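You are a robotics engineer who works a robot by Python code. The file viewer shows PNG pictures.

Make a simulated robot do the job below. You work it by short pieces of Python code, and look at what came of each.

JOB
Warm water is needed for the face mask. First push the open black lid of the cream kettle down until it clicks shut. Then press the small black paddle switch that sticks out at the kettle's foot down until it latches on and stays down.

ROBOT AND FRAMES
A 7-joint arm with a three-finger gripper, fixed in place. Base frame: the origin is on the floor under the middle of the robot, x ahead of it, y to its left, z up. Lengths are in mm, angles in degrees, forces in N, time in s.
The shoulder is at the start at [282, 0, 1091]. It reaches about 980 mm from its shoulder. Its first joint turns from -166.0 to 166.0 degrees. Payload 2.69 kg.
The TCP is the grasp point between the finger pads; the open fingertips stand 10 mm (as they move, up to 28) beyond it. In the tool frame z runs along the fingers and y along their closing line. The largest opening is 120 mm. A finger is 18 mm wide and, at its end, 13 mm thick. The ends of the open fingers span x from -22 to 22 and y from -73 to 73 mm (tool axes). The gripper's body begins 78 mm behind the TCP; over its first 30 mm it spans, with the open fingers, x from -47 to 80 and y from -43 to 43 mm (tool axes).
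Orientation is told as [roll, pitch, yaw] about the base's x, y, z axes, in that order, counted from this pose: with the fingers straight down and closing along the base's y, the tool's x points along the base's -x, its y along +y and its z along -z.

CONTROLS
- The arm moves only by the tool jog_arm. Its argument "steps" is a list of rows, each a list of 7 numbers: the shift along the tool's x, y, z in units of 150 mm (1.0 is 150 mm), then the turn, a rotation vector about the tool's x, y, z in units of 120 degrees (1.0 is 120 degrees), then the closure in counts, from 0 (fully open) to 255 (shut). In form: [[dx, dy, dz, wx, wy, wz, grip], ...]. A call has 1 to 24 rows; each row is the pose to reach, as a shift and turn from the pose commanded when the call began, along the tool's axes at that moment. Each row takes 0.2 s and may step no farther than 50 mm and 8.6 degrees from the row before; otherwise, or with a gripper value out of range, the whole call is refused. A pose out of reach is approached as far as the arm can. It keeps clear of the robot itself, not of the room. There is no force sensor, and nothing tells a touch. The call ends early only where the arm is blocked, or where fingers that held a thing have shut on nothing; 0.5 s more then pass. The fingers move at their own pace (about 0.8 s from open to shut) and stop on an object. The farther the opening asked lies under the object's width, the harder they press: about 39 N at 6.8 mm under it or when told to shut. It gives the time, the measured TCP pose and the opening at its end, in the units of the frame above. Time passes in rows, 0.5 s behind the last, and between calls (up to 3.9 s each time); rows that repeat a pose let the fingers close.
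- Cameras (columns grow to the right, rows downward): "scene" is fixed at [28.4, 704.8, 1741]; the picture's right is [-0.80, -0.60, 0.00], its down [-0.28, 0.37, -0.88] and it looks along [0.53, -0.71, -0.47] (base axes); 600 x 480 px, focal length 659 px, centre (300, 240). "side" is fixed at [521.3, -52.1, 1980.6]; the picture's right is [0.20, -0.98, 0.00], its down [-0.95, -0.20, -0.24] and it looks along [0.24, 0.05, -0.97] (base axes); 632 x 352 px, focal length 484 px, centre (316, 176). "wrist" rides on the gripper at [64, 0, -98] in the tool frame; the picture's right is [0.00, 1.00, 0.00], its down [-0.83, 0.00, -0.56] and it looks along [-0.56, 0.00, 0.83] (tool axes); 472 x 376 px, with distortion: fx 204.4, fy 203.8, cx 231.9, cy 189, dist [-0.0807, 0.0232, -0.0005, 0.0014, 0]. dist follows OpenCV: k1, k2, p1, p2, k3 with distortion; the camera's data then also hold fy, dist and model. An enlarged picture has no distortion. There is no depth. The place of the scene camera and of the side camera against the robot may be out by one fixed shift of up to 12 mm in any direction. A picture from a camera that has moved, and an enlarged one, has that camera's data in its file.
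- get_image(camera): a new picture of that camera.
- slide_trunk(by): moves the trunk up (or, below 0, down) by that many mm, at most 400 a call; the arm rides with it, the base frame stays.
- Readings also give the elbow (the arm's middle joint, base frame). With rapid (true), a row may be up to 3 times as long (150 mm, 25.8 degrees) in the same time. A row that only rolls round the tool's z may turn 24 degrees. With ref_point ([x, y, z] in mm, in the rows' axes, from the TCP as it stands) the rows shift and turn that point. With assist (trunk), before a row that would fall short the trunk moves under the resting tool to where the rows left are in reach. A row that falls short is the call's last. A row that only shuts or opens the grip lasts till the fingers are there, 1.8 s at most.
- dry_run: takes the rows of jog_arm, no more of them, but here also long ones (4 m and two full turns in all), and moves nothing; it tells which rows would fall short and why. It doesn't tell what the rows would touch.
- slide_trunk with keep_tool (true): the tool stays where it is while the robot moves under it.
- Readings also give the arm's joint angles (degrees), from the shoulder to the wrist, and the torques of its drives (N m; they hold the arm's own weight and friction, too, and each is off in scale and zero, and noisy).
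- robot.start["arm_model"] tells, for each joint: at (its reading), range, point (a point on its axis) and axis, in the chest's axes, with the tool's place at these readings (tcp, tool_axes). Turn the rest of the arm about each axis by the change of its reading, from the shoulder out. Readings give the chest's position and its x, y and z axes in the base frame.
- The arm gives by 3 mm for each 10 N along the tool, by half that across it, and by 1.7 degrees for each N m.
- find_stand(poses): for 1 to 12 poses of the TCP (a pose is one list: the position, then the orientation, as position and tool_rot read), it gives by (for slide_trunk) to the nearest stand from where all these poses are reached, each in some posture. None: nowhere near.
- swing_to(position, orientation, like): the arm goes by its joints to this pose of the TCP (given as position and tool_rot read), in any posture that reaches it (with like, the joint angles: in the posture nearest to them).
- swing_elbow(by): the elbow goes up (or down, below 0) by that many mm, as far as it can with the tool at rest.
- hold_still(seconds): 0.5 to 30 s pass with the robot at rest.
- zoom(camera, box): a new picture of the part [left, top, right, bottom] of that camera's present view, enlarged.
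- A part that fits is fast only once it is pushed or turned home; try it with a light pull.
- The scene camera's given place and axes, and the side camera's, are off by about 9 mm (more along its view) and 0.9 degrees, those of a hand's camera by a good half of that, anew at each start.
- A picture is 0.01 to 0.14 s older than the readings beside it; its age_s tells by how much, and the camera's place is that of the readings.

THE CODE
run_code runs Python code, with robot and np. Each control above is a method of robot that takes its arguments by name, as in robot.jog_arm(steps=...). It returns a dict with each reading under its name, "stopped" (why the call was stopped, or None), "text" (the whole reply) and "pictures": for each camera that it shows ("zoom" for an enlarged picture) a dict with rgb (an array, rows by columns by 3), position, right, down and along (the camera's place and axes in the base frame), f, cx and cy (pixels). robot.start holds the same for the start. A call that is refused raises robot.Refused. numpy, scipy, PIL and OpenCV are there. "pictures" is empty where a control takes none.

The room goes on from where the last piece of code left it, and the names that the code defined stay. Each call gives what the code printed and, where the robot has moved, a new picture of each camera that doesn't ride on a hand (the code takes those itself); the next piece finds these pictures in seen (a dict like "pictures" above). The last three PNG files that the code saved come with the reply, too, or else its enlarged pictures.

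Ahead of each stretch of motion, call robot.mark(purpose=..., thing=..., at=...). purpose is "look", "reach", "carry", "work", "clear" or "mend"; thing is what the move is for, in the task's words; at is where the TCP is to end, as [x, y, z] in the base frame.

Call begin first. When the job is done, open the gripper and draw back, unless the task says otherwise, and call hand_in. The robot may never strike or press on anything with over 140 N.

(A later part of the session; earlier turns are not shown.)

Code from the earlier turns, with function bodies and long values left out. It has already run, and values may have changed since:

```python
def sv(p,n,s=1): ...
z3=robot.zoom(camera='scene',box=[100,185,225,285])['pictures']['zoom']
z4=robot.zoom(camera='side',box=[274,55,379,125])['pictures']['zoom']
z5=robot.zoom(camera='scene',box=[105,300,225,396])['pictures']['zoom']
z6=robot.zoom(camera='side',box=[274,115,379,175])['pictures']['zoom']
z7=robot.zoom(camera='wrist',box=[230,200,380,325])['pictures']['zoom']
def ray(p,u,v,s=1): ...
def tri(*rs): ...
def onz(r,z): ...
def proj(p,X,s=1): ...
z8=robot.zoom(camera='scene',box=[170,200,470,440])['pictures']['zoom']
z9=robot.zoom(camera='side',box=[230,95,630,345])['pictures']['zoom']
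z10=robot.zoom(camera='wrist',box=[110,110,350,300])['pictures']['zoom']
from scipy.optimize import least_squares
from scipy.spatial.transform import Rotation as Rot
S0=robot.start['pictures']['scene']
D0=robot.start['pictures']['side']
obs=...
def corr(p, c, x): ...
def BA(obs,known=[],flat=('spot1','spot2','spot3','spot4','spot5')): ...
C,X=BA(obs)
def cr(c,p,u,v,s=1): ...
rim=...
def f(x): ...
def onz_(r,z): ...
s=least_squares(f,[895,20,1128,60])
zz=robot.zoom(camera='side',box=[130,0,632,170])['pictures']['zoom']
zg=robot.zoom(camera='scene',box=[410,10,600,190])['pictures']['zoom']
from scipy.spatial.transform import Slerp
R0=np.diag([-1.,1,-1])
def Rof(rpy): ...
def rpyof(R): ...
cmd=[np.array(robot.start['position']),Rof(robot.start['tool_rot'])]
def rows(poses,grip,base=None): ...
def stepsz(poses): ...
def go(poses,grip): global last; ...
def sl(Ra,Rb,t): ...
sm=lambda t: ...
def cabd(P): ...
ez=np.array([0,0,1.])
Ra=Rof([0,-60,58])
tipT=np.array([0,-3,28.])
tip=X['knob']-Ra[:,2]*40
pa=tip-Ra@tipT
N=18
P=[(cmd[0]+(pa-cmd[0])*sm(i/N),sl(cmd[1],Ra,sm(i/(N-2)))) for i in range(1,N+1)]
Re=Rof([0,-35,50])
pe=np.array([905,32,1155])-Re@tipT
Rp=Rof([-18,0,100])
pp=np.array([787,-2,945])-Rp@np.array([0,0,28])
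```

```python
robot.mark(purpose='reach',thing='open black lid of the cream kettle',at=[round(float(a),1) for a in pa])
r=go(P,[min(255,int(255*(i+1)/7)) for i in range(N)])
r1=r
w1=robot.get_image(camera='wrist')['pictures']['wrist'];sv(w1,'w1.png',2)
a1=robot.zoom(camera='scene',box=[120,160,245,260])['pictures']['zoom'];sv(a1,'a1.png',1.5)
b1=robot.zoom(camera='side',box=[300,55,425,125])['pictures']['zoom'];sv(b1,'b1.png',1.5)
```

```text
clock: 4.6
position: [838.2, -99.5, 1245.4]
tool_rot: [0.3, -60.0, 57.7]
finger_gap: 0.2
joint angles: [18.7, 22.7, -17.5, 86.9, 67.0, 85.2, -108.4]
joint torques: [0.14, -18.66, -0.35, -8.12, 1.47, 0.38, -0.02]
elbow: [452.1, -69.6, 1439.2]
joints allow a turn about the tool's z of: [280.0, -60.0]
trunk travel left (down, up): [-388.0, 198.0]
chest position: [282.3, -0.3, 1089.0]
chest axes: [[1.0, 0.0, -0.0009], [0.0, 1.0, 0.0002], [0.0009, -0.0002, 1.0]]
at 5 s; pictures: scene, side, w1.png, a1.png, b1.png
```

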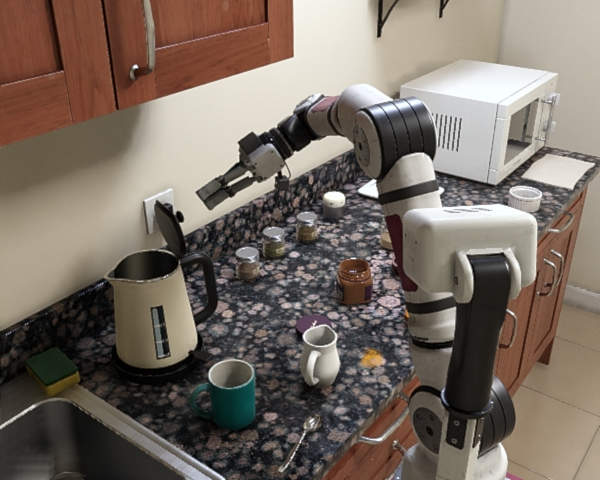

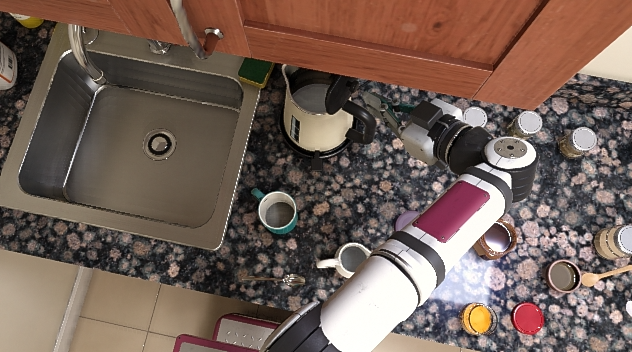

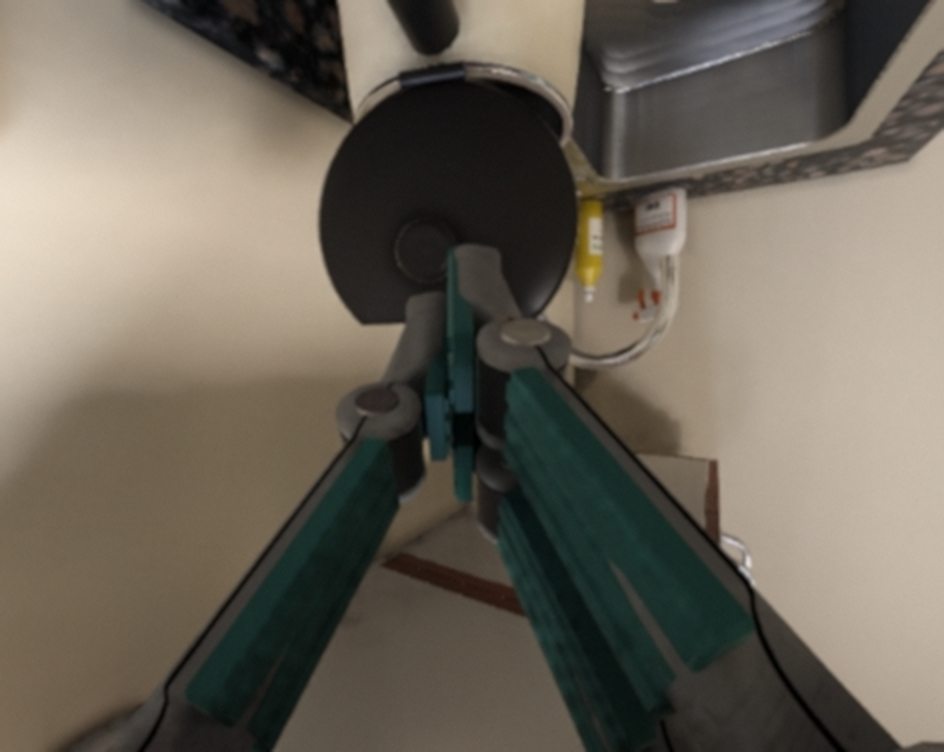

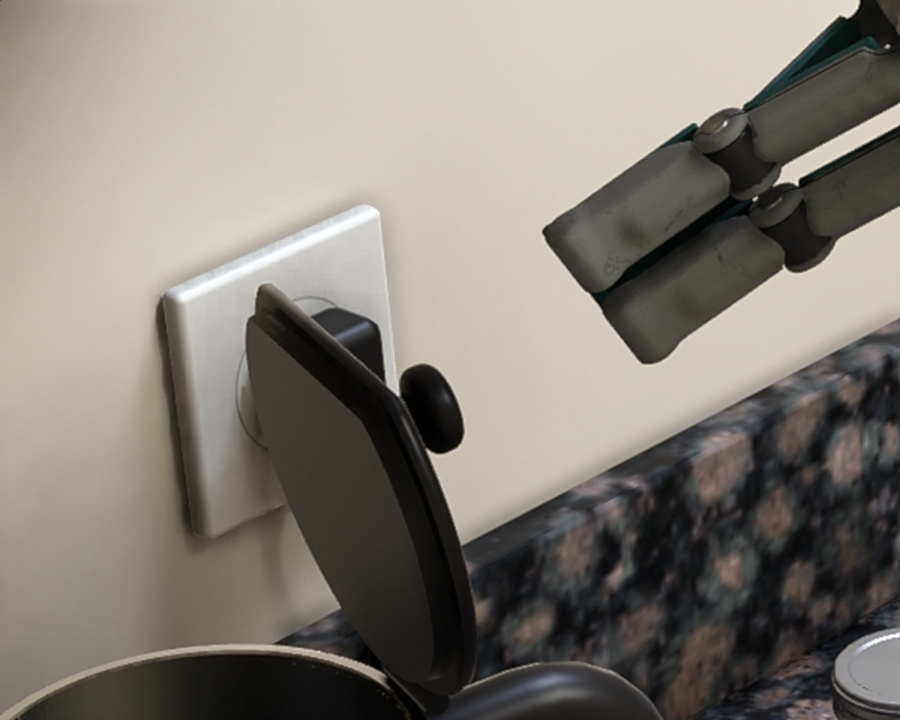

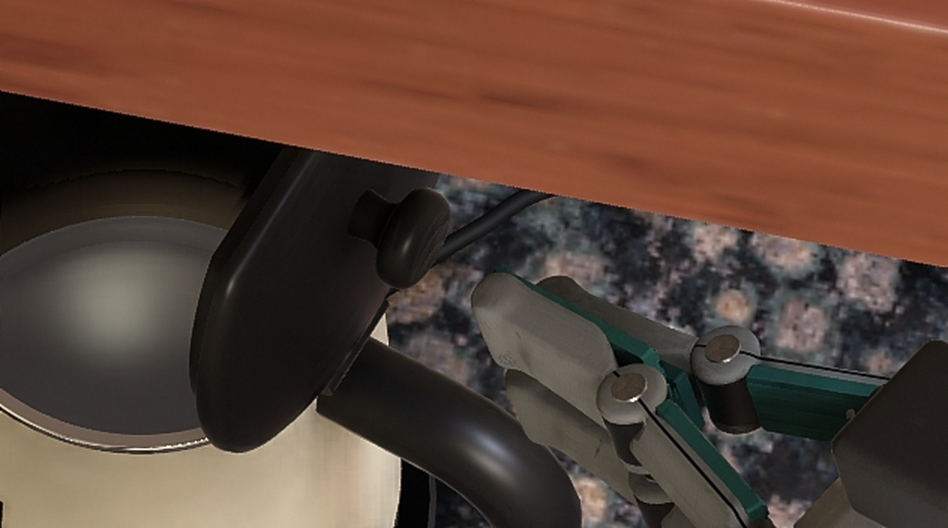

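```python
c1=robot.zoom(camera='wrist',box=[120,10,330,178])['pictures']['zoom']
im=np.clip((c1['rgb']/255.)**0.6*255,0,255);sv({'rgb':im},'c1.png',2)
obs['knob'].append(('w',w1,426,251,2))
obs['lidf'].append(('w',w1,362,322,2))
obs['hinge']=[('sc',z3,578,522,1.5),('sd',z4,601,390,1.5),('w',w1,464,71,2)]
C,X=BA(obs)
p1=np.array(r1['position']);R1=Rof(r1['tool_rot'])
for n,a,b in[('tip',(547,232),(478,285)),('pin',(718,123),(627,385))]:
    t=tri(cr('sc',a1,*a,1.5),cr('sd',b1,*b,1.5));print(n,t,R1.T@(t[0]-p1))
for uv,x in[((475,245),22),((425,293),9),((526,332),22),((376,400),9)]:
    o,d=cr('w',w1,*uv,2);o=R1.T@(o-p1);d=R1.T@d;print(o,o+d*(x-o[0])/d[0])
print(R1.T@(X['knob']-p1))
```

```text
cost 39.82821278971765 149 81
[[ -1.99  -6.02  -0.06  -0.28  -0.4   -0.25]
 [  2.79   1.56 -14.16   0.04   0.37  -0.26]
 [ -0.95   0.41  13.39  -0.02  -0.35   0.62]]
knob [ 887.2  -54.6 1199.2] [2.5 3.1 2.9]
spout [ 939.6   93.3 1114.6] [2.9 3.5 3.4]
paddle [801.8  -5.1 942. ] [2.5 3.4 4.4]
proot [835.4   0.6 941.2] [2.6 3.4 4.4]
gbr [839.3  45.1 954.2] [2.6 3.4 4.3]
gbl [853.6  67.6 951.7] [2.6 3.5 4.3]
gtr [ 850.7   40.9 1065. ] [2.5 3.3 3.6]
gtl [ 862.6   59.9 1064. ] [2.5 3.3 3.6]
lidn [ 857.8  -14.5 1226.1] [2.5 3.  2.8]
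lidf [ 936.3  -43.  1224.9] [2.8 3.2 2.8]
j1 [ 975.5 -334.   966.6] [4.  4.3 4.4]
j2 [ 993.1 -458.   965.3] [4.4 5.  4.5]
j3 [ 979.5 -581.6  965.4] [4.7 5.7 4.6]
purple [ 709.2 -243.1  920.2] [2.8 3.7 4.6]
mug [673.7  52.3 997.5] [2.  3.1 4. ]
spot1 [ 638.1 -443.2  901.4] [3.1 4.6 4.6]
spot2 [ 903.  -181.8  901.2] [3.4 3.8 4.6]
spot3 [619.4  14.  901.3] [2.1 3.2 4.6]
spot4 [ 950.  -487.5  901.5] [4.4 5.2 4.6]
spot5 [ 504.7 -127.3  901.5] [2.4 3.2 4.6]
hinge [ 878.7  -39.1 1119. ] [2.5 3.1 3.4]
tip (array([ 854.8,  -69.6, 1251.7]), [0.5, 0.5]) [-22.52774895   1.80743214  26.42903169]
pin (array([ 826.7, -104.4, 1277.6]), [0.2, 0.2]) [-22.7426005    7.23303166 -24.97113084]
[ 56.98191924  -2.50873928 -88.6882326 ] [22.          0.81654593 36.76312724]
[ 56.98191924  -2.50873928 -88.6882326 ] [  9.         -14.71941297  30.67147845]
[ 56.98191924  -2.50873928 -88.6882326 ] [ 22.           8.82578953 -21.18544265]
[ 56.98191924  -2.50873928 -88.6882326 ] [  9.         -20.09475131 -24.49804724]
[  7.94428128 -17.84285708  78.59660132]
at 5 s; pictures: c1.png
```

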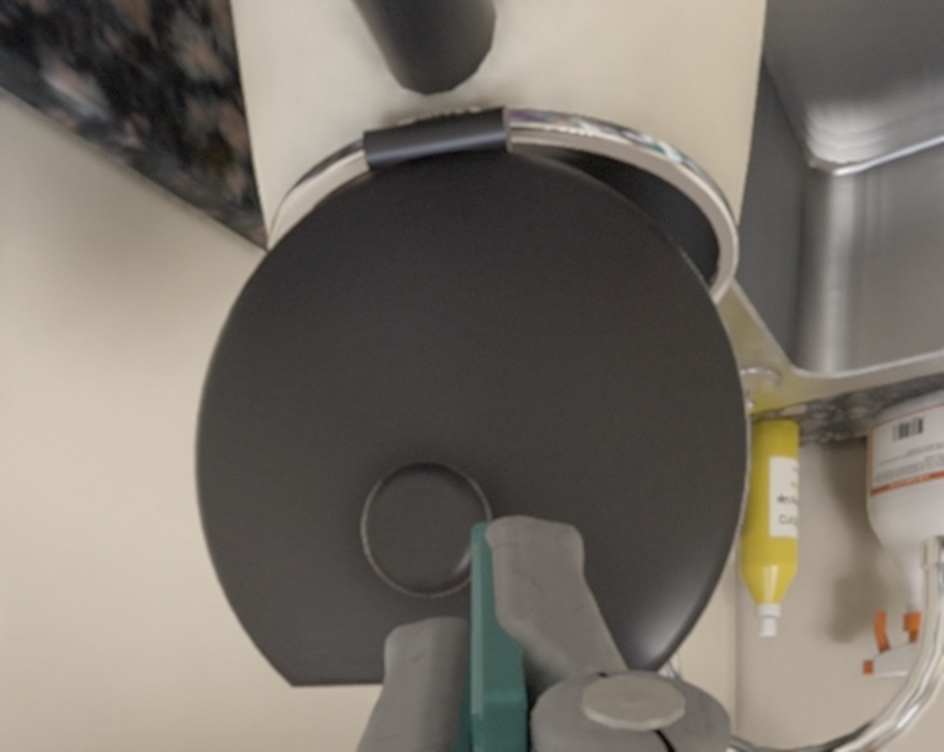

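```python
obs['knob'][-1]=('w',c1,427,529,2)
obs['lidf'][-1]=('w',c1,291,685,2)
obs['hinge']=[('sc',z3,582,524,1.5),('sd',z4,600,392,1.5),('w',c1,506,129,2)]
p0=np.array(robot.start['position']);Rs=Rof(robot.start['tool_rot'])
def BA2(obs,tobs,flat=('spot1','spot2','spot3','spot4','spot5'),show=None):
    names=list(obs)
    X0=np.array([tri(*[ray(p,u,v,s) for c,p,u,v,s in obs[n]])[0] for n in names])
    ci={'sc':0,'sd':1,'w':2}
    sig=np.array([[8,8,13,.6,.6,.6],[8,8,13,.6,.6,.6],[3,3,7,.4,.4,.4]])
    t0=np.array([22.5,8,-24, 9.5,-20,-24, 21.5,1,27.]);ts=np.array([1,10,10,1,10,10,1,4,1.])
    def tp(t): return {'pinU':[-t[0],t[1],t[2]],'pinL':t[:3],'sU':[-t[3],t[4],t[5]],'sL':t[3:6],'tipU':[-t[6],t[7],t[8]],'tipL':t[6:9]}
    def f(x):
        C=x[:18].reshape(3,6);t=x[18:27];X=x[27:].reshape(-1,3);r=list((C/sig).ravel())+list((t-t0)/ts)
        def res(P,c,p,u,v,s):
            q=corr(p,c,C[ci[c]]);dist=np.linalg.norm(P-q['position'])
            return list((proj(q,P,s)-[u,v])/s/p['f']*dist/1.0)
        for n,P in zip(names,X):
            for o in obs[n]: r+=res(P,*o)
        T=tp(t)
        for n,(pp_,RR),o in tobs: r+=res(pp_+RR@np.array(T[n]),*o)
        zs=np.array([X[names.index(n)][2] for n in flat]); r+=list((zs-zs.mean())/0.5)
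        return np.array(r)
    s=least_squares(f,np.r_[np.zeros(18),t0,X0.ravel()],loss='soft_l1',f_scale=1.5)
    C=s.x[:18].reshape(3,6);X=dict(zip(names,s.x[27:].reshape(-1,3)))
    cov=np.linalg.inv(s.jac.T@s.jac);sd=np.sqrt(np.diag(cov))[27:].reshape(-1,3)
    print('cost',s.cost,len(s.fun),len(s.x));print(C.round(2));print(s.x[18:27].round(1));print(s.fun[-5-2*len(tobs):-5].round(1))
    for n,e in zip(names,sd):
        if show is None or n in show: print(n,X[n].round(1),e.round(1))
    return {k:C[i] for k,i in ci.items()},X
tobs=[('pinU',(p1,R1),('sc',a1,718,123,1.5)),('pinU',(p1,R1),('sd',b1,627,385,1.5)),('pinL',(p1,R1),('w',w1,526,332,2)),
('sU',(p1,R1),('sd',b1,722,347,1.5)),('sL',(p1,R1),('w',w1,376,400,2)),
('tipU',(p1,R1),('sc',a1,547,232,1.5)),('tipU',(p1,R1),('sd',b1,478,285,1.5)),('tipL',(p1,R1),('w',w1,475,246,2))]
C,X=BA2(obs,tobs)
s=least_squares(f,[905,20,1118,60]);print(s.x,s.fun.round(1));rimfit=s.x
print(onz(cr('w',c1,365,150,2),X['hinge'][2]))
print(R1.T@(X['knob']-p1))
```

```text
cost 30.93592970891583 174 90
[[-1.65 -7.12  6.71 -0.35 -0.48 -0.03]
 [ 4.98  2.35 -9.13  0.14  0.14 -0.18]
 [ 0.33  0.04 17.49 -0.2  -0.16  0.73]]
[ 23.1   8.8 -24.5   9.3 -17.4 -24.   22.5   2.3  27. ]
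[-0.1  0.1 -0.1  0.5 -0.4  0.2  0.3 -0.2  0.3 -0.2  0.3  0.7  0.2 -0.7
  0.1  0.6]
knob [ 885.7  -53.2 1200.3] [2.1 1.6 1.1]
spout [ 938.4   94.3 1116.4] [2.7 1.8 2.3]
paddle [801.7  -3.2 945. ] [2.3 2.  2.6]
proot [835.    2.5 944.3] [2.4 2.  2.6]
gbr [838.8  46.7 957.5] [2.4 1.9 2.7]
gbl [853.1  69.  955. ] [2.4 1.9 2.6]
gtr [ 850.    42.  1067.2] [2.2 1.7 2. ]
gtl [ 861.9   60.9 1066.4] [2.3 1.7 1.9]
lidn [ 857.   -13.6 1226.8] [2.3 1.6 1.3]
lidf [ 933.9  -41.7 1226.3] [2.5 1.7 1.1]
j1 [ 973.6 -329.6  969. ] [3.6 3.1 2.7]
j2 [ 990.9 -452.4  967.5] [4.  3.8 2.8]
j3 [ 977.1 -574.9  967.2] [4.3 4.5 2.9]
purple [ 709.6 -239.2  922.5] [2.3 2.8 2.8]
mug [674.5  53.6 999.7] [1.7 1.9 2.3]
spot1 [ 638.7 -437.3  903.9] [2.4 3.9 2.7]
spot2 [ 902.3 -178.4  903.8] [3.1 2.5 2.7]
spot3 [620.9  15.9 903.9] [1.8 2.1 2.7]
spot4 [ 948.2 -481.5  904. ] [4.  4.1 2.7]
spot5 [ 506.7 -124.2  904. ] [1.7 2.5 2.7]
hinge [ 876.7  -37.3 1121.4] [2.1 1.8 1.7]
[ 912.28426721   16.29482977 1117.81200594   59.02521604] [-0.3  0.3  1.2 -0.6 -1.1  0.3 -0.1  0.1  1.5  0.2 -1.3  1.   0.5 -0.1
 -0.1  0.1  0.2  0.2  0.6 -1.7 -1. ]
[ 903.6  -47.3 1121.4]
[  6.80230114 -15.79492874  78.35533286]
at 5 s; pictures: none, as the robot has not moved
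```

```python
print('cab corner',tri(cr('sc',S0,587,114,2),cr('sd',D0,535,110)))
cmd[0],cmd[1]=p1.copy(),R1.copy()
H=np.array([890,-42.3,1121.4]);u=np.array([np.cos(np.radians(69.7)),np.sin(np.radians(69.7)),0])
Re=Rof([0,-34,60])
def lidpose(th,R,tipT=np.array([2,-6,27.5])):
    a=np.radians(th+18.4);t=np.radians(th)
    K=H+79.8*(np.cos(a)*u+np.sin(a)*ez);n=-np.sin(t)*u+np.cos(t)*ez
    M=12**2*(np.eye(3)-np.outer(n,n))+5.5**2*np.outer(n,n);m=-R[:,2]
    c=K+M@m/np.sqrt(m@M@m)
    return c-R@tipT,R
pc,_=lidpose(80,R1)
pre=pc-R1[:,2]*14
P=[(p1+(pre-p1)*.4,R1),(pre,R1),(pc,R1)]
for th in[71,62,53,44,35,26,18,11,5,1,-2]:
    P.append(lidpose(th,sl(R1,Re,(80-th)/75)))
for p,R in P: print(p.round(1),rpyof(R).round(1),(p-235*R[:,2]).round(),round(cabd(p-235*R[:,2])))
print(stepsz(P));d=robot.dry_run(steps=rows(P,255));print(d['text'])
if 'every row is in reach' in d['text']:
    robot.mark(purpose='work',thing='open black lid of the cream kettle',at=[round(float(a),1) for a in P[-1][0]])
    r2=go(P,255)
    c2=robot.zoom(camera='wrist',box=[110,10,350,200])['pictures']['zoom'];sv({'rgb':(c2['rgb']/255.)**0.65*255},'c2.png',2)
    a2=robot.zoom(camera='scene',box=[95,205,215,301])['pictures']['zoom'];sv(a2,'a2.png',1.5)
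```

```text
cab corner (array([ 773.8, -261.2, 1472.4]), [1.0, 1.0])
[ 846.1  -92.1 1239.5] [  0.3 -60.   57.7] [ 738. -265. 1357.] 127
[ 858.   -81.  1230.7] [  0.3 -60.   57.7] [ 750. -254. 1348.] 134
[ 864.4  -70.7 1223.7] [  0.3 -60.   57.7] [ 757. -243. 1341.] 140
[ 869.3  -58.  1224.7] [  0.2 -56.9  58.1] [ 766. -225. 1353.] 128
[ 874.   -45.8 1223.5] [  0.  -53.8  58.4] [ 775. -207. 1362.] 119
[ 878.7  -34.3 1220.1] [ -0.  -50.6  58.7] [ 784. -190. 1369.] 112
[ 883.1  -23.8 1215. ] [ -0.1 -47.5  59. ] [ 794. -172. 1374.] 107
[ 887.2  -14.4 1208.5] [ -0.1 -44.4  59.2] [ 803. -156. 1376.] 105
[ 891.1   -6.  1200.8] [ -0.1 -41.3  59.5] [ 812. -139. 1377.] 104
[ 894.2    0.6 1193.3] [ -0.1 -38.5  59.7] [ 820. -126. 1377.] 104
[ 896.6    5.6 1186.1] [ -0.  -36.1  59.9] [ 827. -114. 1376.] 105
[ 898.4    9.4 1179.7] [ -0. -34.  60.] [ 833. -104. 1375.] 106
[ 899.1   10.9 1174.8] [ -0. -34.  60.] [ 833. -103. 1370.] 111
[ 899.5   11.9 1171.1] [ -0. -34.  60.] [ 834. -102. 1366.] 115
(np.float64(18.50665743301269), np.float64(3.129836892978845))
every row is in reach
clock: 7.7
position: [900.0, 11.5, 1175.3]
tool_rot: [-0.5, -34.1, 60.3]
finger_gap: 0.2
joint angles: [-1.4, 27.9, -18.3, 77.8, 44.0, 70.6, -87.7]
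joint torques: [-0.18, -14.88, 0.24, -5.11, 0.21, -0.23, -0.09]
elbow: [498.6, -7.9, 1420.6]
joints allow a turn about the tool's z of: [270.0, -90.0]
trunk travel left (down, up): [-388.0, 198.0]
chest position: [281.9, -0.2, 1089.2]
chest axes: [[1.0, 0.0, -0.0005], [0.0, 1.0, 0.0001], [0.0005, -0.0001, 1.0]]
at 8 s; pictures: scene, side, c2.png, a2.png
```

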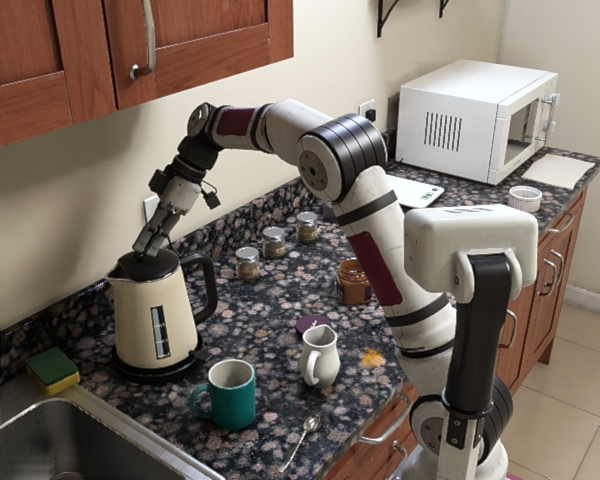

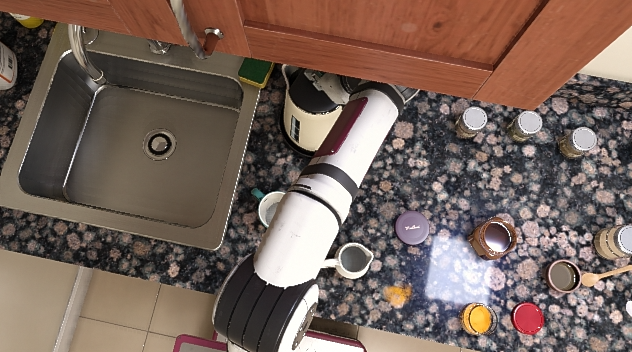

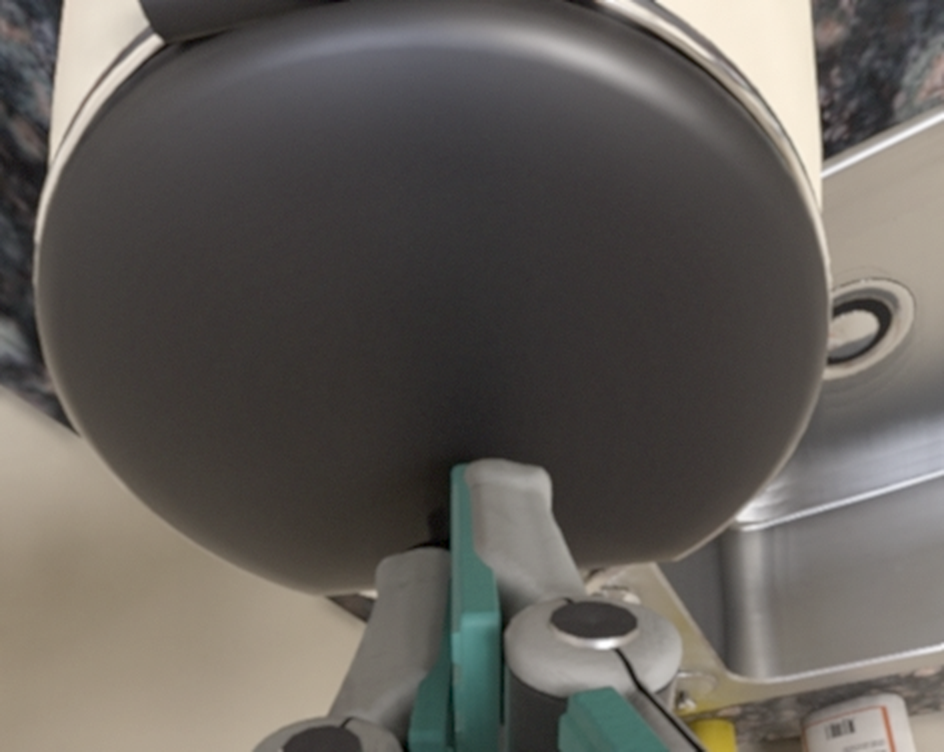

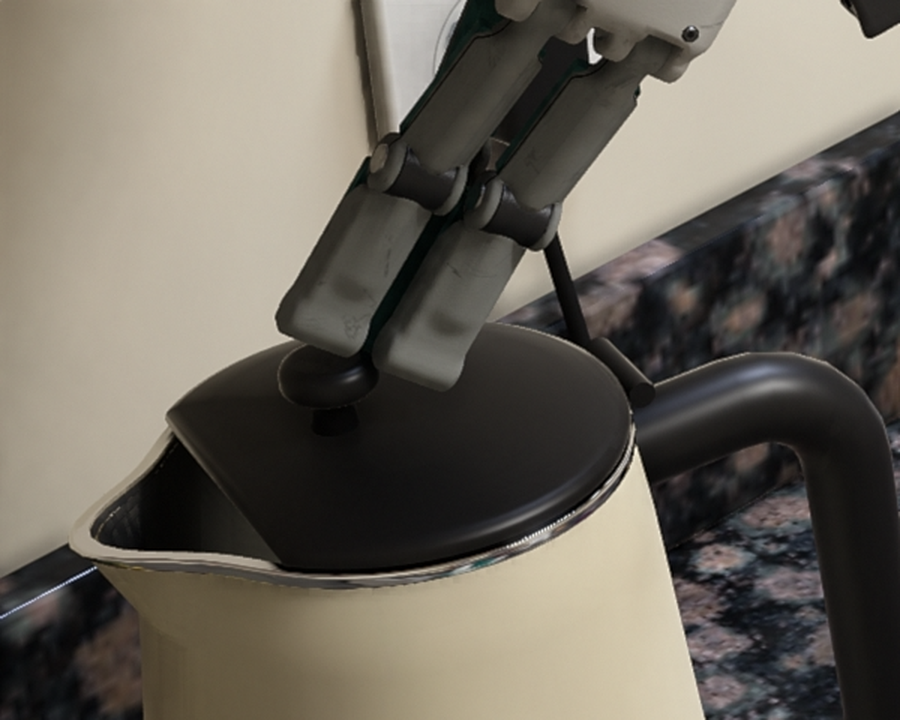

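```python
v=np.cross(u,ez)
def rotl(Pt,dth): return H+Rot.from_rotvec(-v*np.radians(dth)).apply(Pt-H)
q=corr(a2,'sc',C['sc'])
for dth in(74,76,78,80,82):
    print(dth,[proj(q,rotl(X[n],dth),1.5).round() for n in('lidf','lidn','knob')],rotl(X['lidn'],dth).round(1))
print(proj(q,X['spout'],1.5))
a3=robot.zoom(camera='scene',box=[100,230,190,302])['pictures']['zoom'];sv({'rgb':(a3['rgb']/255.)**0.55*255},'a3.png',2)
b3=robot.zoom(camera='side',box=[270,58,375,125])['pictures']['zoom'];sv({'rgb':(b3['rgb']/255.)**0.6*255},'b3.png',2)
```

```text
74 [array([166., 368.]), array([278., 508.]), array([340., 334.])] [ 888.3   70.9 1135.6]
76 [array([166., 382.]), array([279., 522.]), array([337., 344.])] [ 888.4   71.3 1131.9]
78 [array([167., 395.]), array([279., 536.]), array([334., 354.])] [ 888.5   71.6 1128.2]
80 [array([169., 408.]), array([280., 549.]), array([332., 365.])] [ 888.6   71.8 1124.4]
82 [array([170., 420.]), array([282., 562.]), array([330., 375.])] [ 888.6   71.8 1120.7]
[ 76.35252748 552.26935082]
at 8 s; pictures: a3.png, b3.png
```

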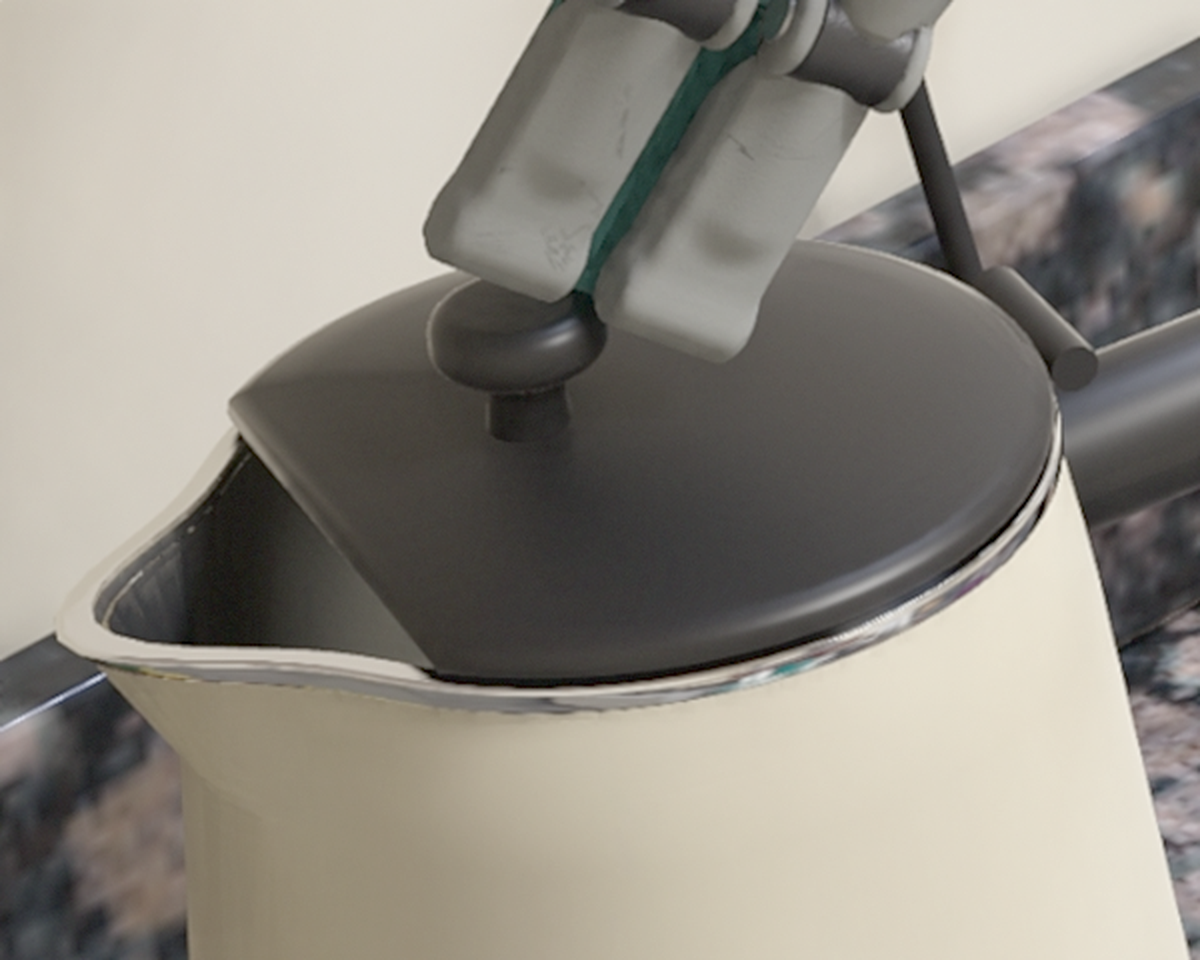

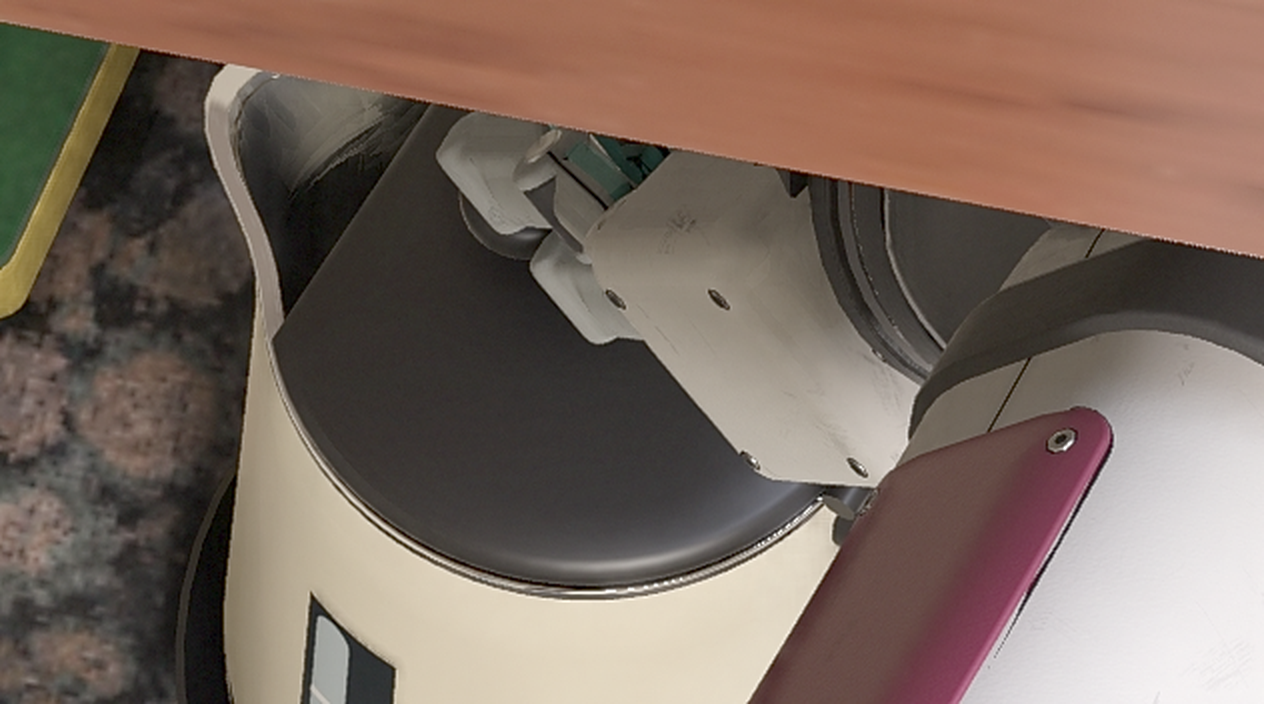

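```python
def bez(pts,t):
    pts=[np.array(p,float) for p in pts]
    while len(pts)>1: pts=[a+(b-a)*t for a,b in zip(pts,pts[1:])]
    return pts[0]
Rp=Rof([-16,0,100]);tT=np.array([0,2,27.5])
t0=cmd[0]+cmd[1]@tT;Rm=sl(cmd[1],Rp,0.45);Rb=cmd[1].copy()
t1=np.array([815,0,1160.])
P=[]
for t in[.1,.27,.48,.7,.88,1]:
    R=sl(Rb,Rm,(t-.1)/.9);P.append((bez([t0,t0+[-3,-4,32],[855,8,1190],t1],t)-R@tT,R))
for p,R in P: print((p+R@tT).round(1),round(cabd(p-235*R[:,2])))
print(stepsz(P));d=robot.dry_run(steps=rows(P,255));print(d['text'])
if 'every row is in reach' in d['text']:
    robot.mark(purpose='clear',thing='black lid of the cream kettle',at=[round(float(a),1) for a in P[-1][0]])
    r3=go(P,255)
    w3=robot.get_image(camera='wrist')['pictures']['wrist'];sv(w3,'w3.png',2)
    a4=robot.zoom(camera='scene',box=[100,230,190,302])['pictures']['zoom'];sv({'rgb':(a4['rgb']/255.)**0.55*255},'a4.png',2)
```

```text
[ 903.3   24.7 1157.2] 106
[ 894.4   21.1 1169. ] 89
[ 876.2   15.2 1177.1] 74
[ 851.6    8.4 1176.8] 68
[ 829.6    3.1 1169.1] 72
[ 815.    0. 1160.] 79
(np.float64(24.854274496501993), np.float64(5.574210654763068))
every row is in reach
clock: 9.3
position: [812.4, -6.8, 1185.0]
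tool_rot: [-10.7, -20.0, 80.3]
finger_gap: 0.2
joint angles: [-5.7, 14.7, -18.8, 91.9, 27.3, 65.9, -100.0]
joint torques: [0.42, -16.66, -0.7, -8.78, 0.61, -0.12, -0.01]
elbow: [417.9, 1.0, 1462.1]
joints allow a turn about the tool's z of: [300.0, -70.0]
trunk travel left (down, up): [-388.0, 198.0]
chest position: [282.4, 0.0, 1089.0]
chest axes: [[1.0, 0.0, -0.0009], [0.0, 1.0, -0.0001], [0.0009, 0.0001, 1.0]]
at 9 s; pictures: scene, side, w3.png, a4.png
```

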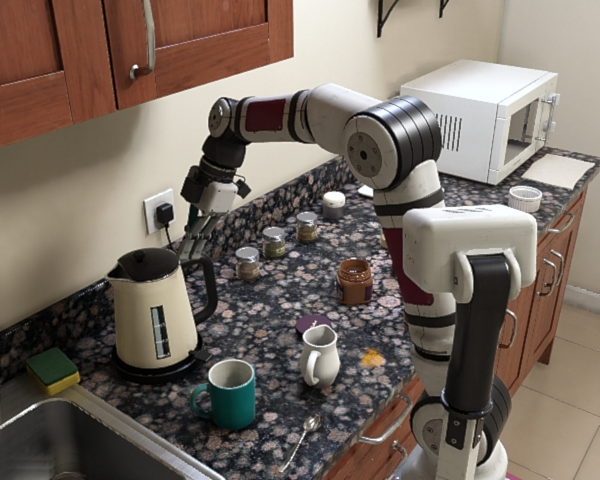

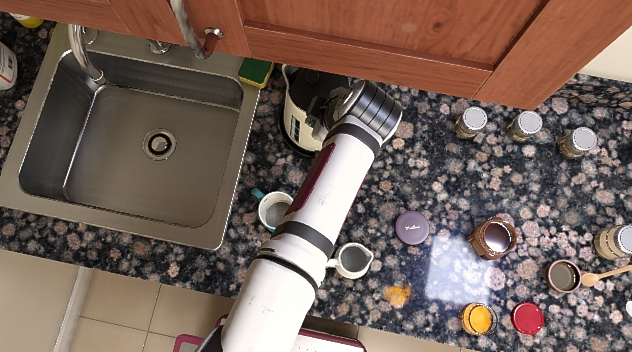

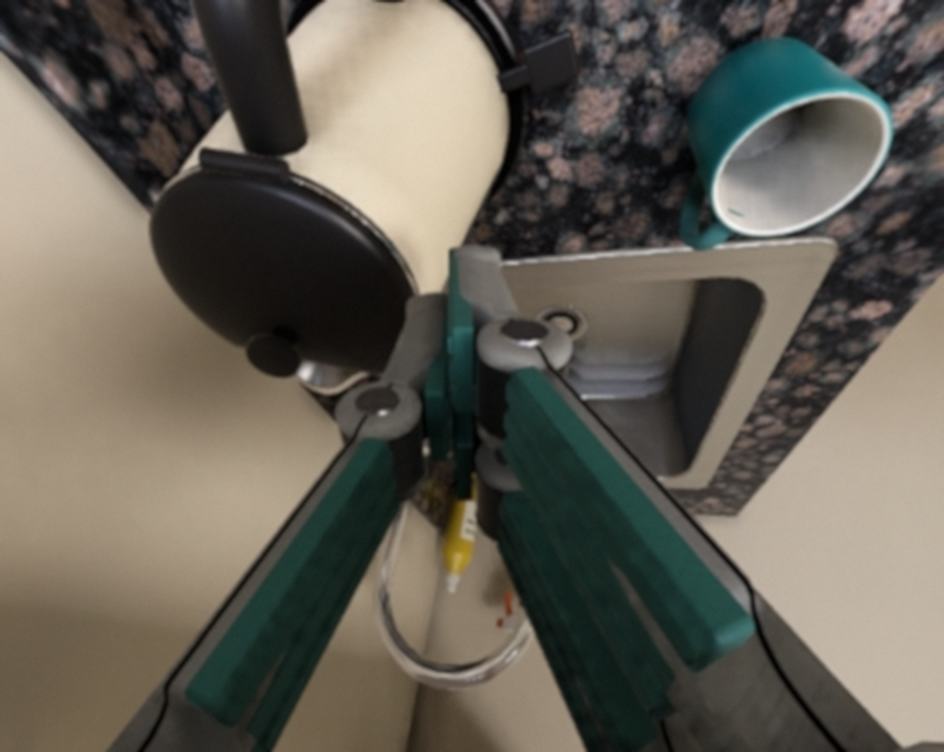

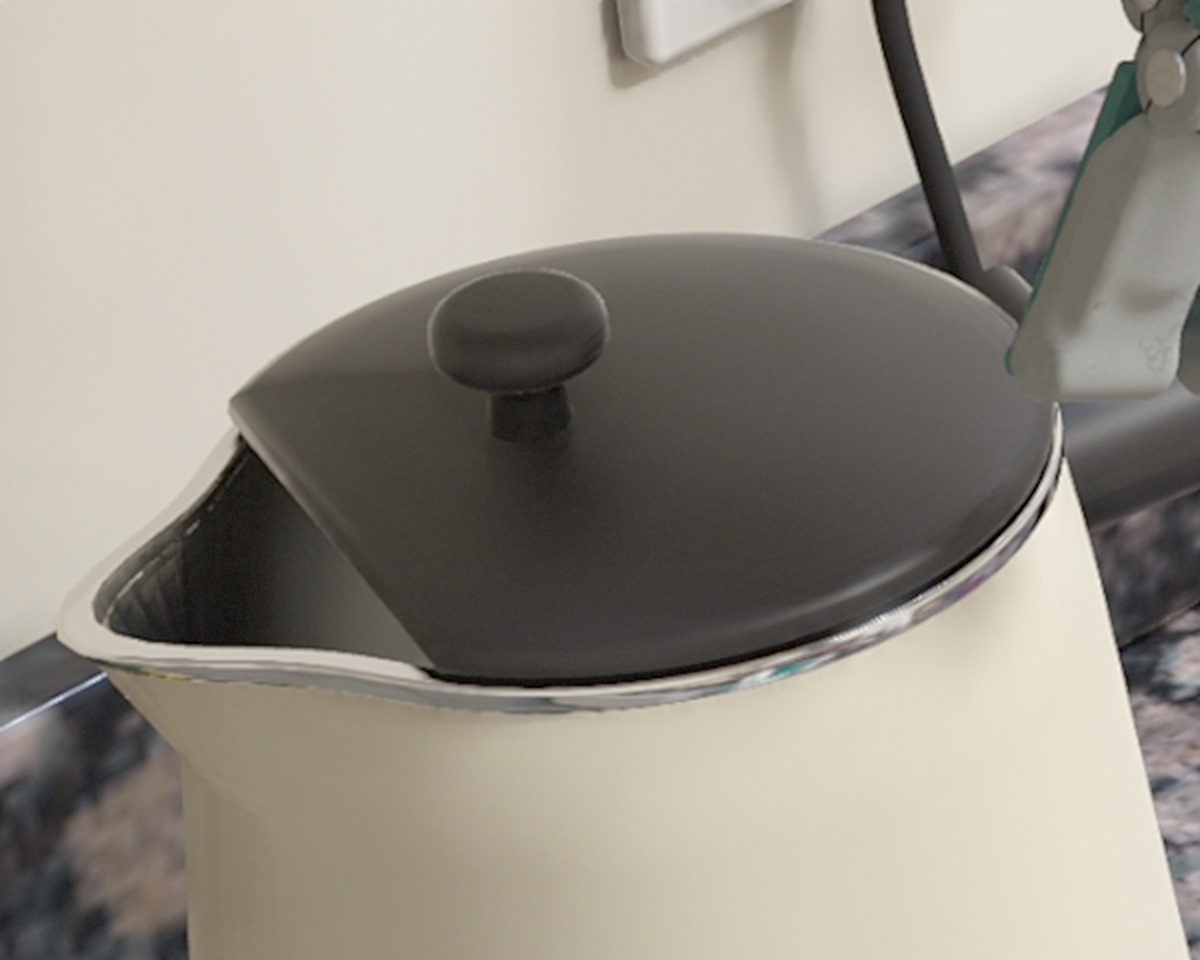

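```python
print(proj(corr(w3,'w',C['w']),X['paddle'],2), onz(cr('w',w3,549,62,2),945))
obs['paddle'].append(('w',w3,549,62,2))
C,X=BA2(obs,tobs,show=('paddle','proot','mug'))
cmd[0],cmd[1]=np.array(r3['position']),Rof(r3['tool_rot'])
er=np.array([np.cos(np.radians(190)),np.sin(np.radians(190)),0])
t0=cmd[0]+cmd[1]@tT;Rb=cmd[1].copy()
t1=X['paddle']+3*er+20*ez
P=[]
for t in[.07,.22,.42,.62,.8,.93,1]:
    R=sl(Rb,Rp,t/.8);P.append((bez([t0,t0+[-20,-3,-60],t1+[0,0,70],t1],t)-R@tT,R))
for p,R in P: print((p+R@tT).round(1),round(cabd(p-235*R[:,2])),(p+R@[80,-43,-85]).round(),(p+R@[-47,-43,-78]).round())
print(stepsz(P));d=robot.dry_run(steps=rows(P,255));print(d['text'])
if 'every row is in reach' in d['text'] and np.linalg.norm(X['paddle']-[801.7,-3.2,945])<6:
    robot.mark(purpose='reach',thing='small black paddle switch',at=[round(float(a),1) for a in P[-1][0]])
    r4=go(P,255)
    c4=robot.zoom(camera='wrist',box=[130,20,330,180])['pictures']['zoom'];sv({'rgb':(c4['rgb']/255.)**0.65*255},'c4.png',2)
    a5=robot.zoom(camera='scene',box=[150,305,250,385])['pictures']['zoom'];sv({'rgb':(a5['rgb']/255.)**0.65*255},'a5.png',2)
```

```text
[546.80889196  66.58777857] [800.2  -5.4 945. ]
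cost 31.733812986186308 176 90
[[-1.39 -6.92  8.58 -0.28 -0.49 -0.13]
 [ 4.64  1.78 -9.08  0.12  0.26 -0.25]
 [-0.48  0.15 17.62 -0.27 -0.23  0.66]]
[ 23.2   7.9 -25.1   9.4 -18.3 -24.5  22.4   1.3  26.6]
[-0.1  0.2 -0.   0.5 -0.4  0.2  0.2 -0.1  0.2 -0.1  0.1  1.   0.1 -0.7
  0.1  0.5]
paddle [801.9  -5.1 945.6] [1.9 1.2 2.5]
proot [835.4   0.8 944.8] [2.2 1.4 2.6]
mug [ 674.9   51.9 1000.1] [1.5 1.2 2.3]
[ 813.2    1.3 1146.6] 91 [ 819. -114. 1235.] [ 837.    7. 1268.]
[ 806.8   -0.2 1119.1] 116 [ 818. -109. 1215.] [ 828.   15. 1240.]
[ 801.7   -2.2 1081.5] 151 [ 819. -101. 1186.] [ 819.   25. 1201.]
[ 799.4   -4.  1042.8] 188 [ 822.  -92. 1156.] [ 811.   35. 1160.]
[ 798.9   -5.1 1006.8] 224 [ 825.  -82. 1127.] [ 805.   44. 1121.]
[798.9  -5.5 980.2] 250 [ 825.  -82. 1101.] [ 805.   43. 1094.]
[798.9  -5.6 965.6] 265 [ 825.  -82. 1086.] [ 805.   43. 1079.]
(np.float64(38.611498857281525), np.float64(6.9607216103210545))
every row is in reach
clock: 11.8
position: [791.6, -7.7, 993.4]
tool_rot: [-16.1, -0.3, 99.9]
finger_gap: 0.2
joint angles: [-9.9, 21.4, -15.0, 115.0, 19.0, 29.8, -118.7]
joint torques: [0.19, -16.72, -0.86, -7.42, 0.12, -0.34, -0.03]
elbow: [461.7, 21.9, 1443.8]
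joints allow a turn about the tool's z of: [330.0, -130.0]
trunk travel left (down, up): [-388.0, 198.0]
chest position: [283.3, 0.1, 1089.9]
chest axes: [[1.0, 0.0, -0.001], [0.0, 1.0, -0.0002], [0.001, 0.0002, 1.0]]
at 12 s; pictures: scene, side, c4.png, a5.png
```

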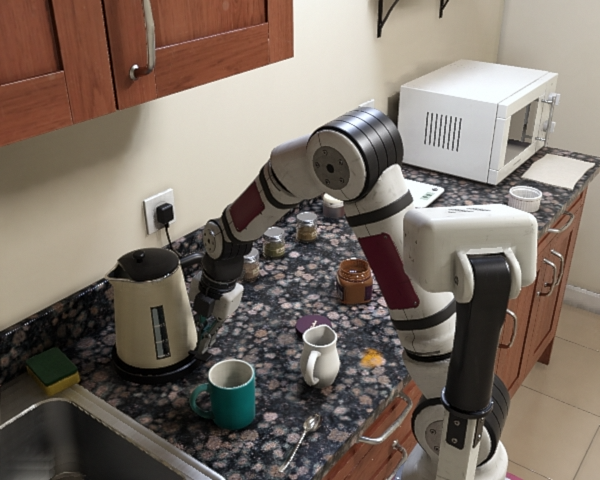

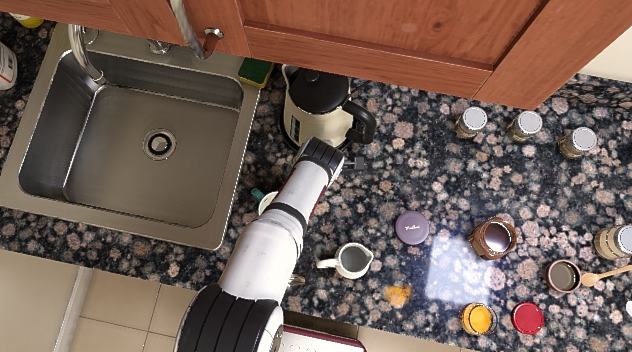

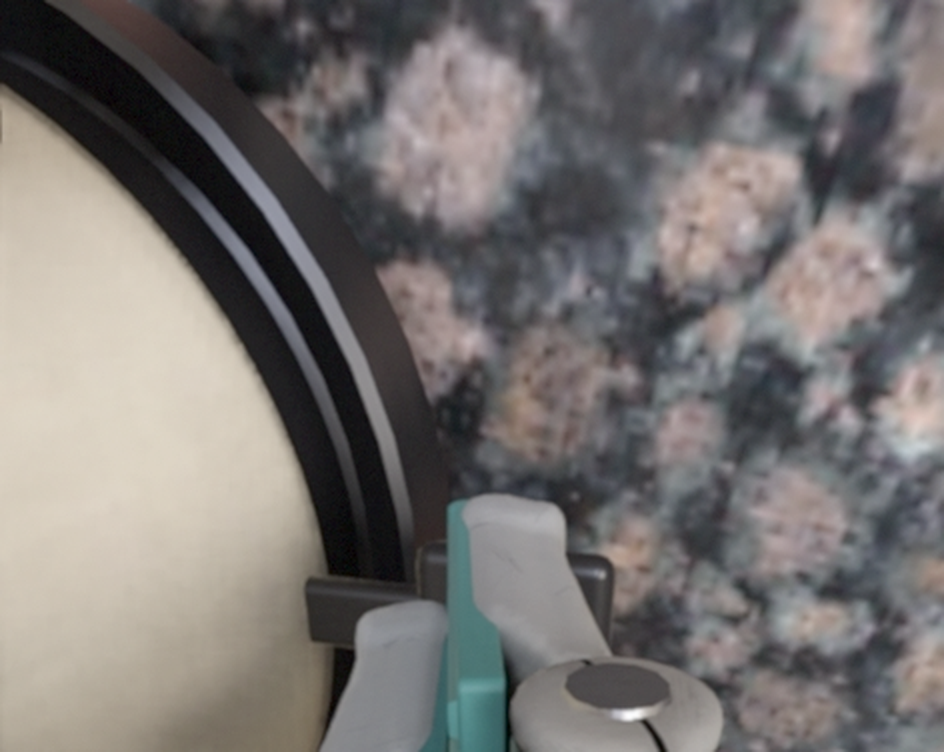

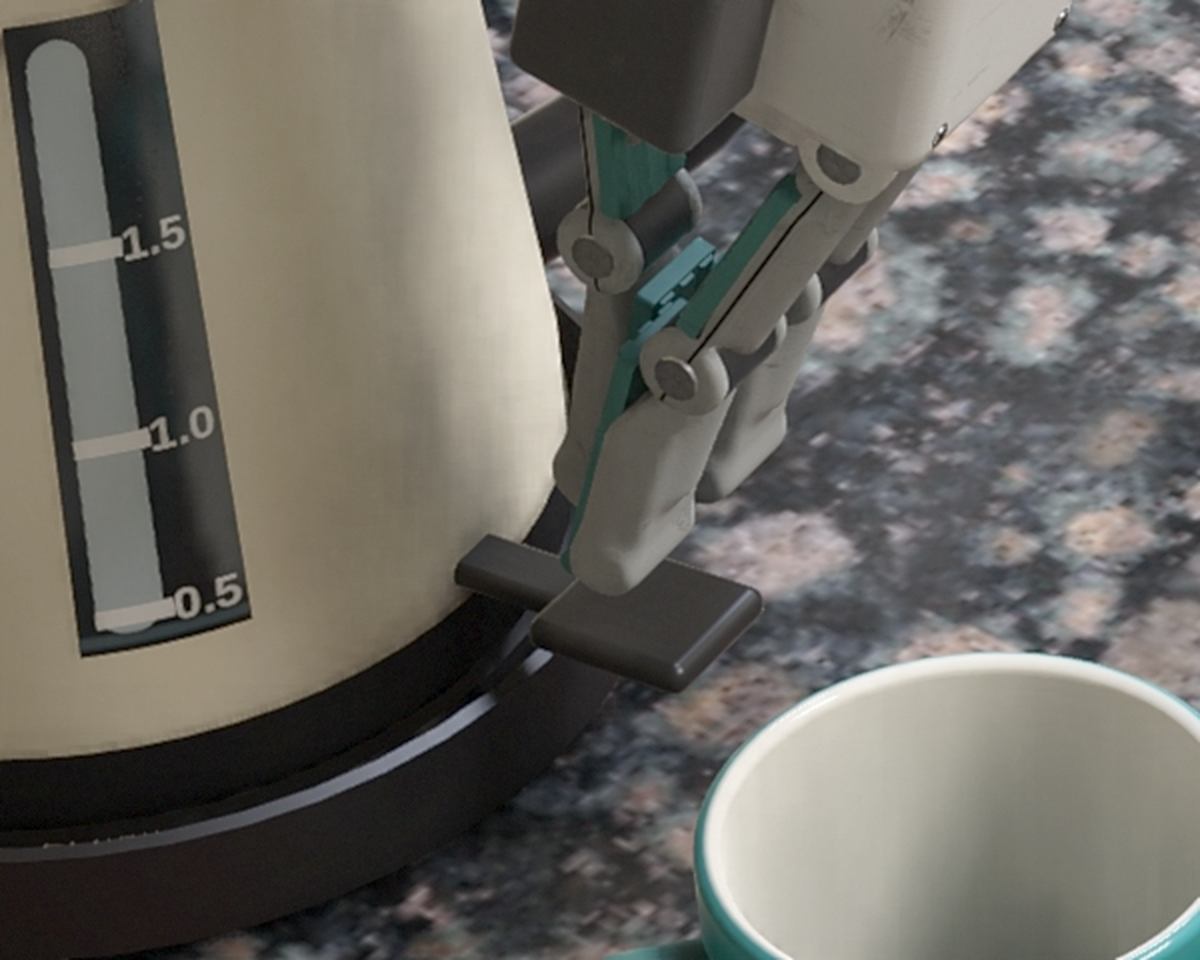

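```python
p4,R4=np.array(r4['position']),Rof(r4['tool_rot'])
tobs+=[('pinU',(p4,R4),('sc',a5,675,378,2)),('sU',(p4,R4),('sc',a5,591,257,2))]
obs['pc']=[('sc',a5,753,594,2),('sd',z6,433,488,1.5),('w',c4,604,573,2)]
obs['proot'].append(('w',c4,309,618,2))
C,X=BA2(obs,tobs,show=('paddle','proot','pc','mug'))
cmd[0],cmd[1]=p4.copy(),R4.copy()
t0=p4+R4@tT;print(t0,X['paddle']-t0)
tc=X['paddle']+4*er
P=[(t-R4@tT,R4) for t in[t0+(tc-t0)*.35,t0+(tc-t0)*.75,tc,tc-4*ez,tc-8*ez-.5*er,tc-11*ez-1*er]]
if np.linalg.norm((tc-t0)[:2])<6:
    robot.mark(purpose='work',thing='small black paddle switch',at=[round(float(a),1) for a in P[-1][0]])
    r5=go(P,255);print(P[-1][0])
    c5=robot.zoom(camera='wrist',box=[130,60,330,220])['pictures']['zoom'];sv({'rgb':(c5['rgb']/255.)**0.65*255},'c5.png',2)
    a6=robot.zoom(camera='scene',box=[150,305,250,385])['pictures']['zoom'];sv({'rgb':(a6['rgb']/255.)**0.65*255},'a6.png',2)
```

```text
cost 35.90754864436154 188 93
[[-4.55 -8.92 14.96 -0.39 -0.36 -0.18]
 [ 5.46 -0.84 -4.14 -0.1   0.09 -0.16]
 [ 1.48 -0.5  19.92 -0.31 -0.1   0.77]]
[ 23.2  10.  -24.5   9.4 -15.5 -23.6  22.3   3.6  26.7]
[-0.3  0.3  0.1  0.3 -0.1  0.3 -0.1 -0.2  0.5  0.   0.1  1.1  0.4 -0.8
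  0.2  0.4 -0.1 -0.1 -0.3 -0.4]
paddle [799.3  -3.7 948.2] [1.5 0.8 1.7]
proot [831.4   2.6 948.5] [1.6 0.9 1.7]
mug [ 673.2   53.  1002.8] [1.4 0.9 1.7]
pc [787.6 -16.6 947.5] [1.5 0.9 1.8]
[797.19536516  -6.58007176 966.42431374] [  2.06151552   2.85441185 -18.18860971]
clock: 13.2
position: [791.2, -6.1, 965.4]
tool_rot: [-16.1, -0.3, 100.0]
finger_gap: 0.2
joint angles: [-8.1, 24.0, -12.7, 116.6, 21.0, 25.6, -120.7]
joint torques: [0.63, -13.66, 0.08, -5.78, 0.29, -0.82, -0.06]
elbow: [474.5, 19.4, 1432.8]
joints allow a turn about the tool's z of: [330.0, -130.0]
trunk travel left (down, up): [-388.0, 198.0]
chest position: [282.8, 0.1, 1090.1]
chest axes: [[1.0, 0.0, -0.0006], [0.0, 1.0, -0.0002], [0.0006, 0.0002, 1.0]]
[790.70709226  -5.36653269 964.21139029]
at 13 s; pictures: scene, side, c5.png, a6.png
```

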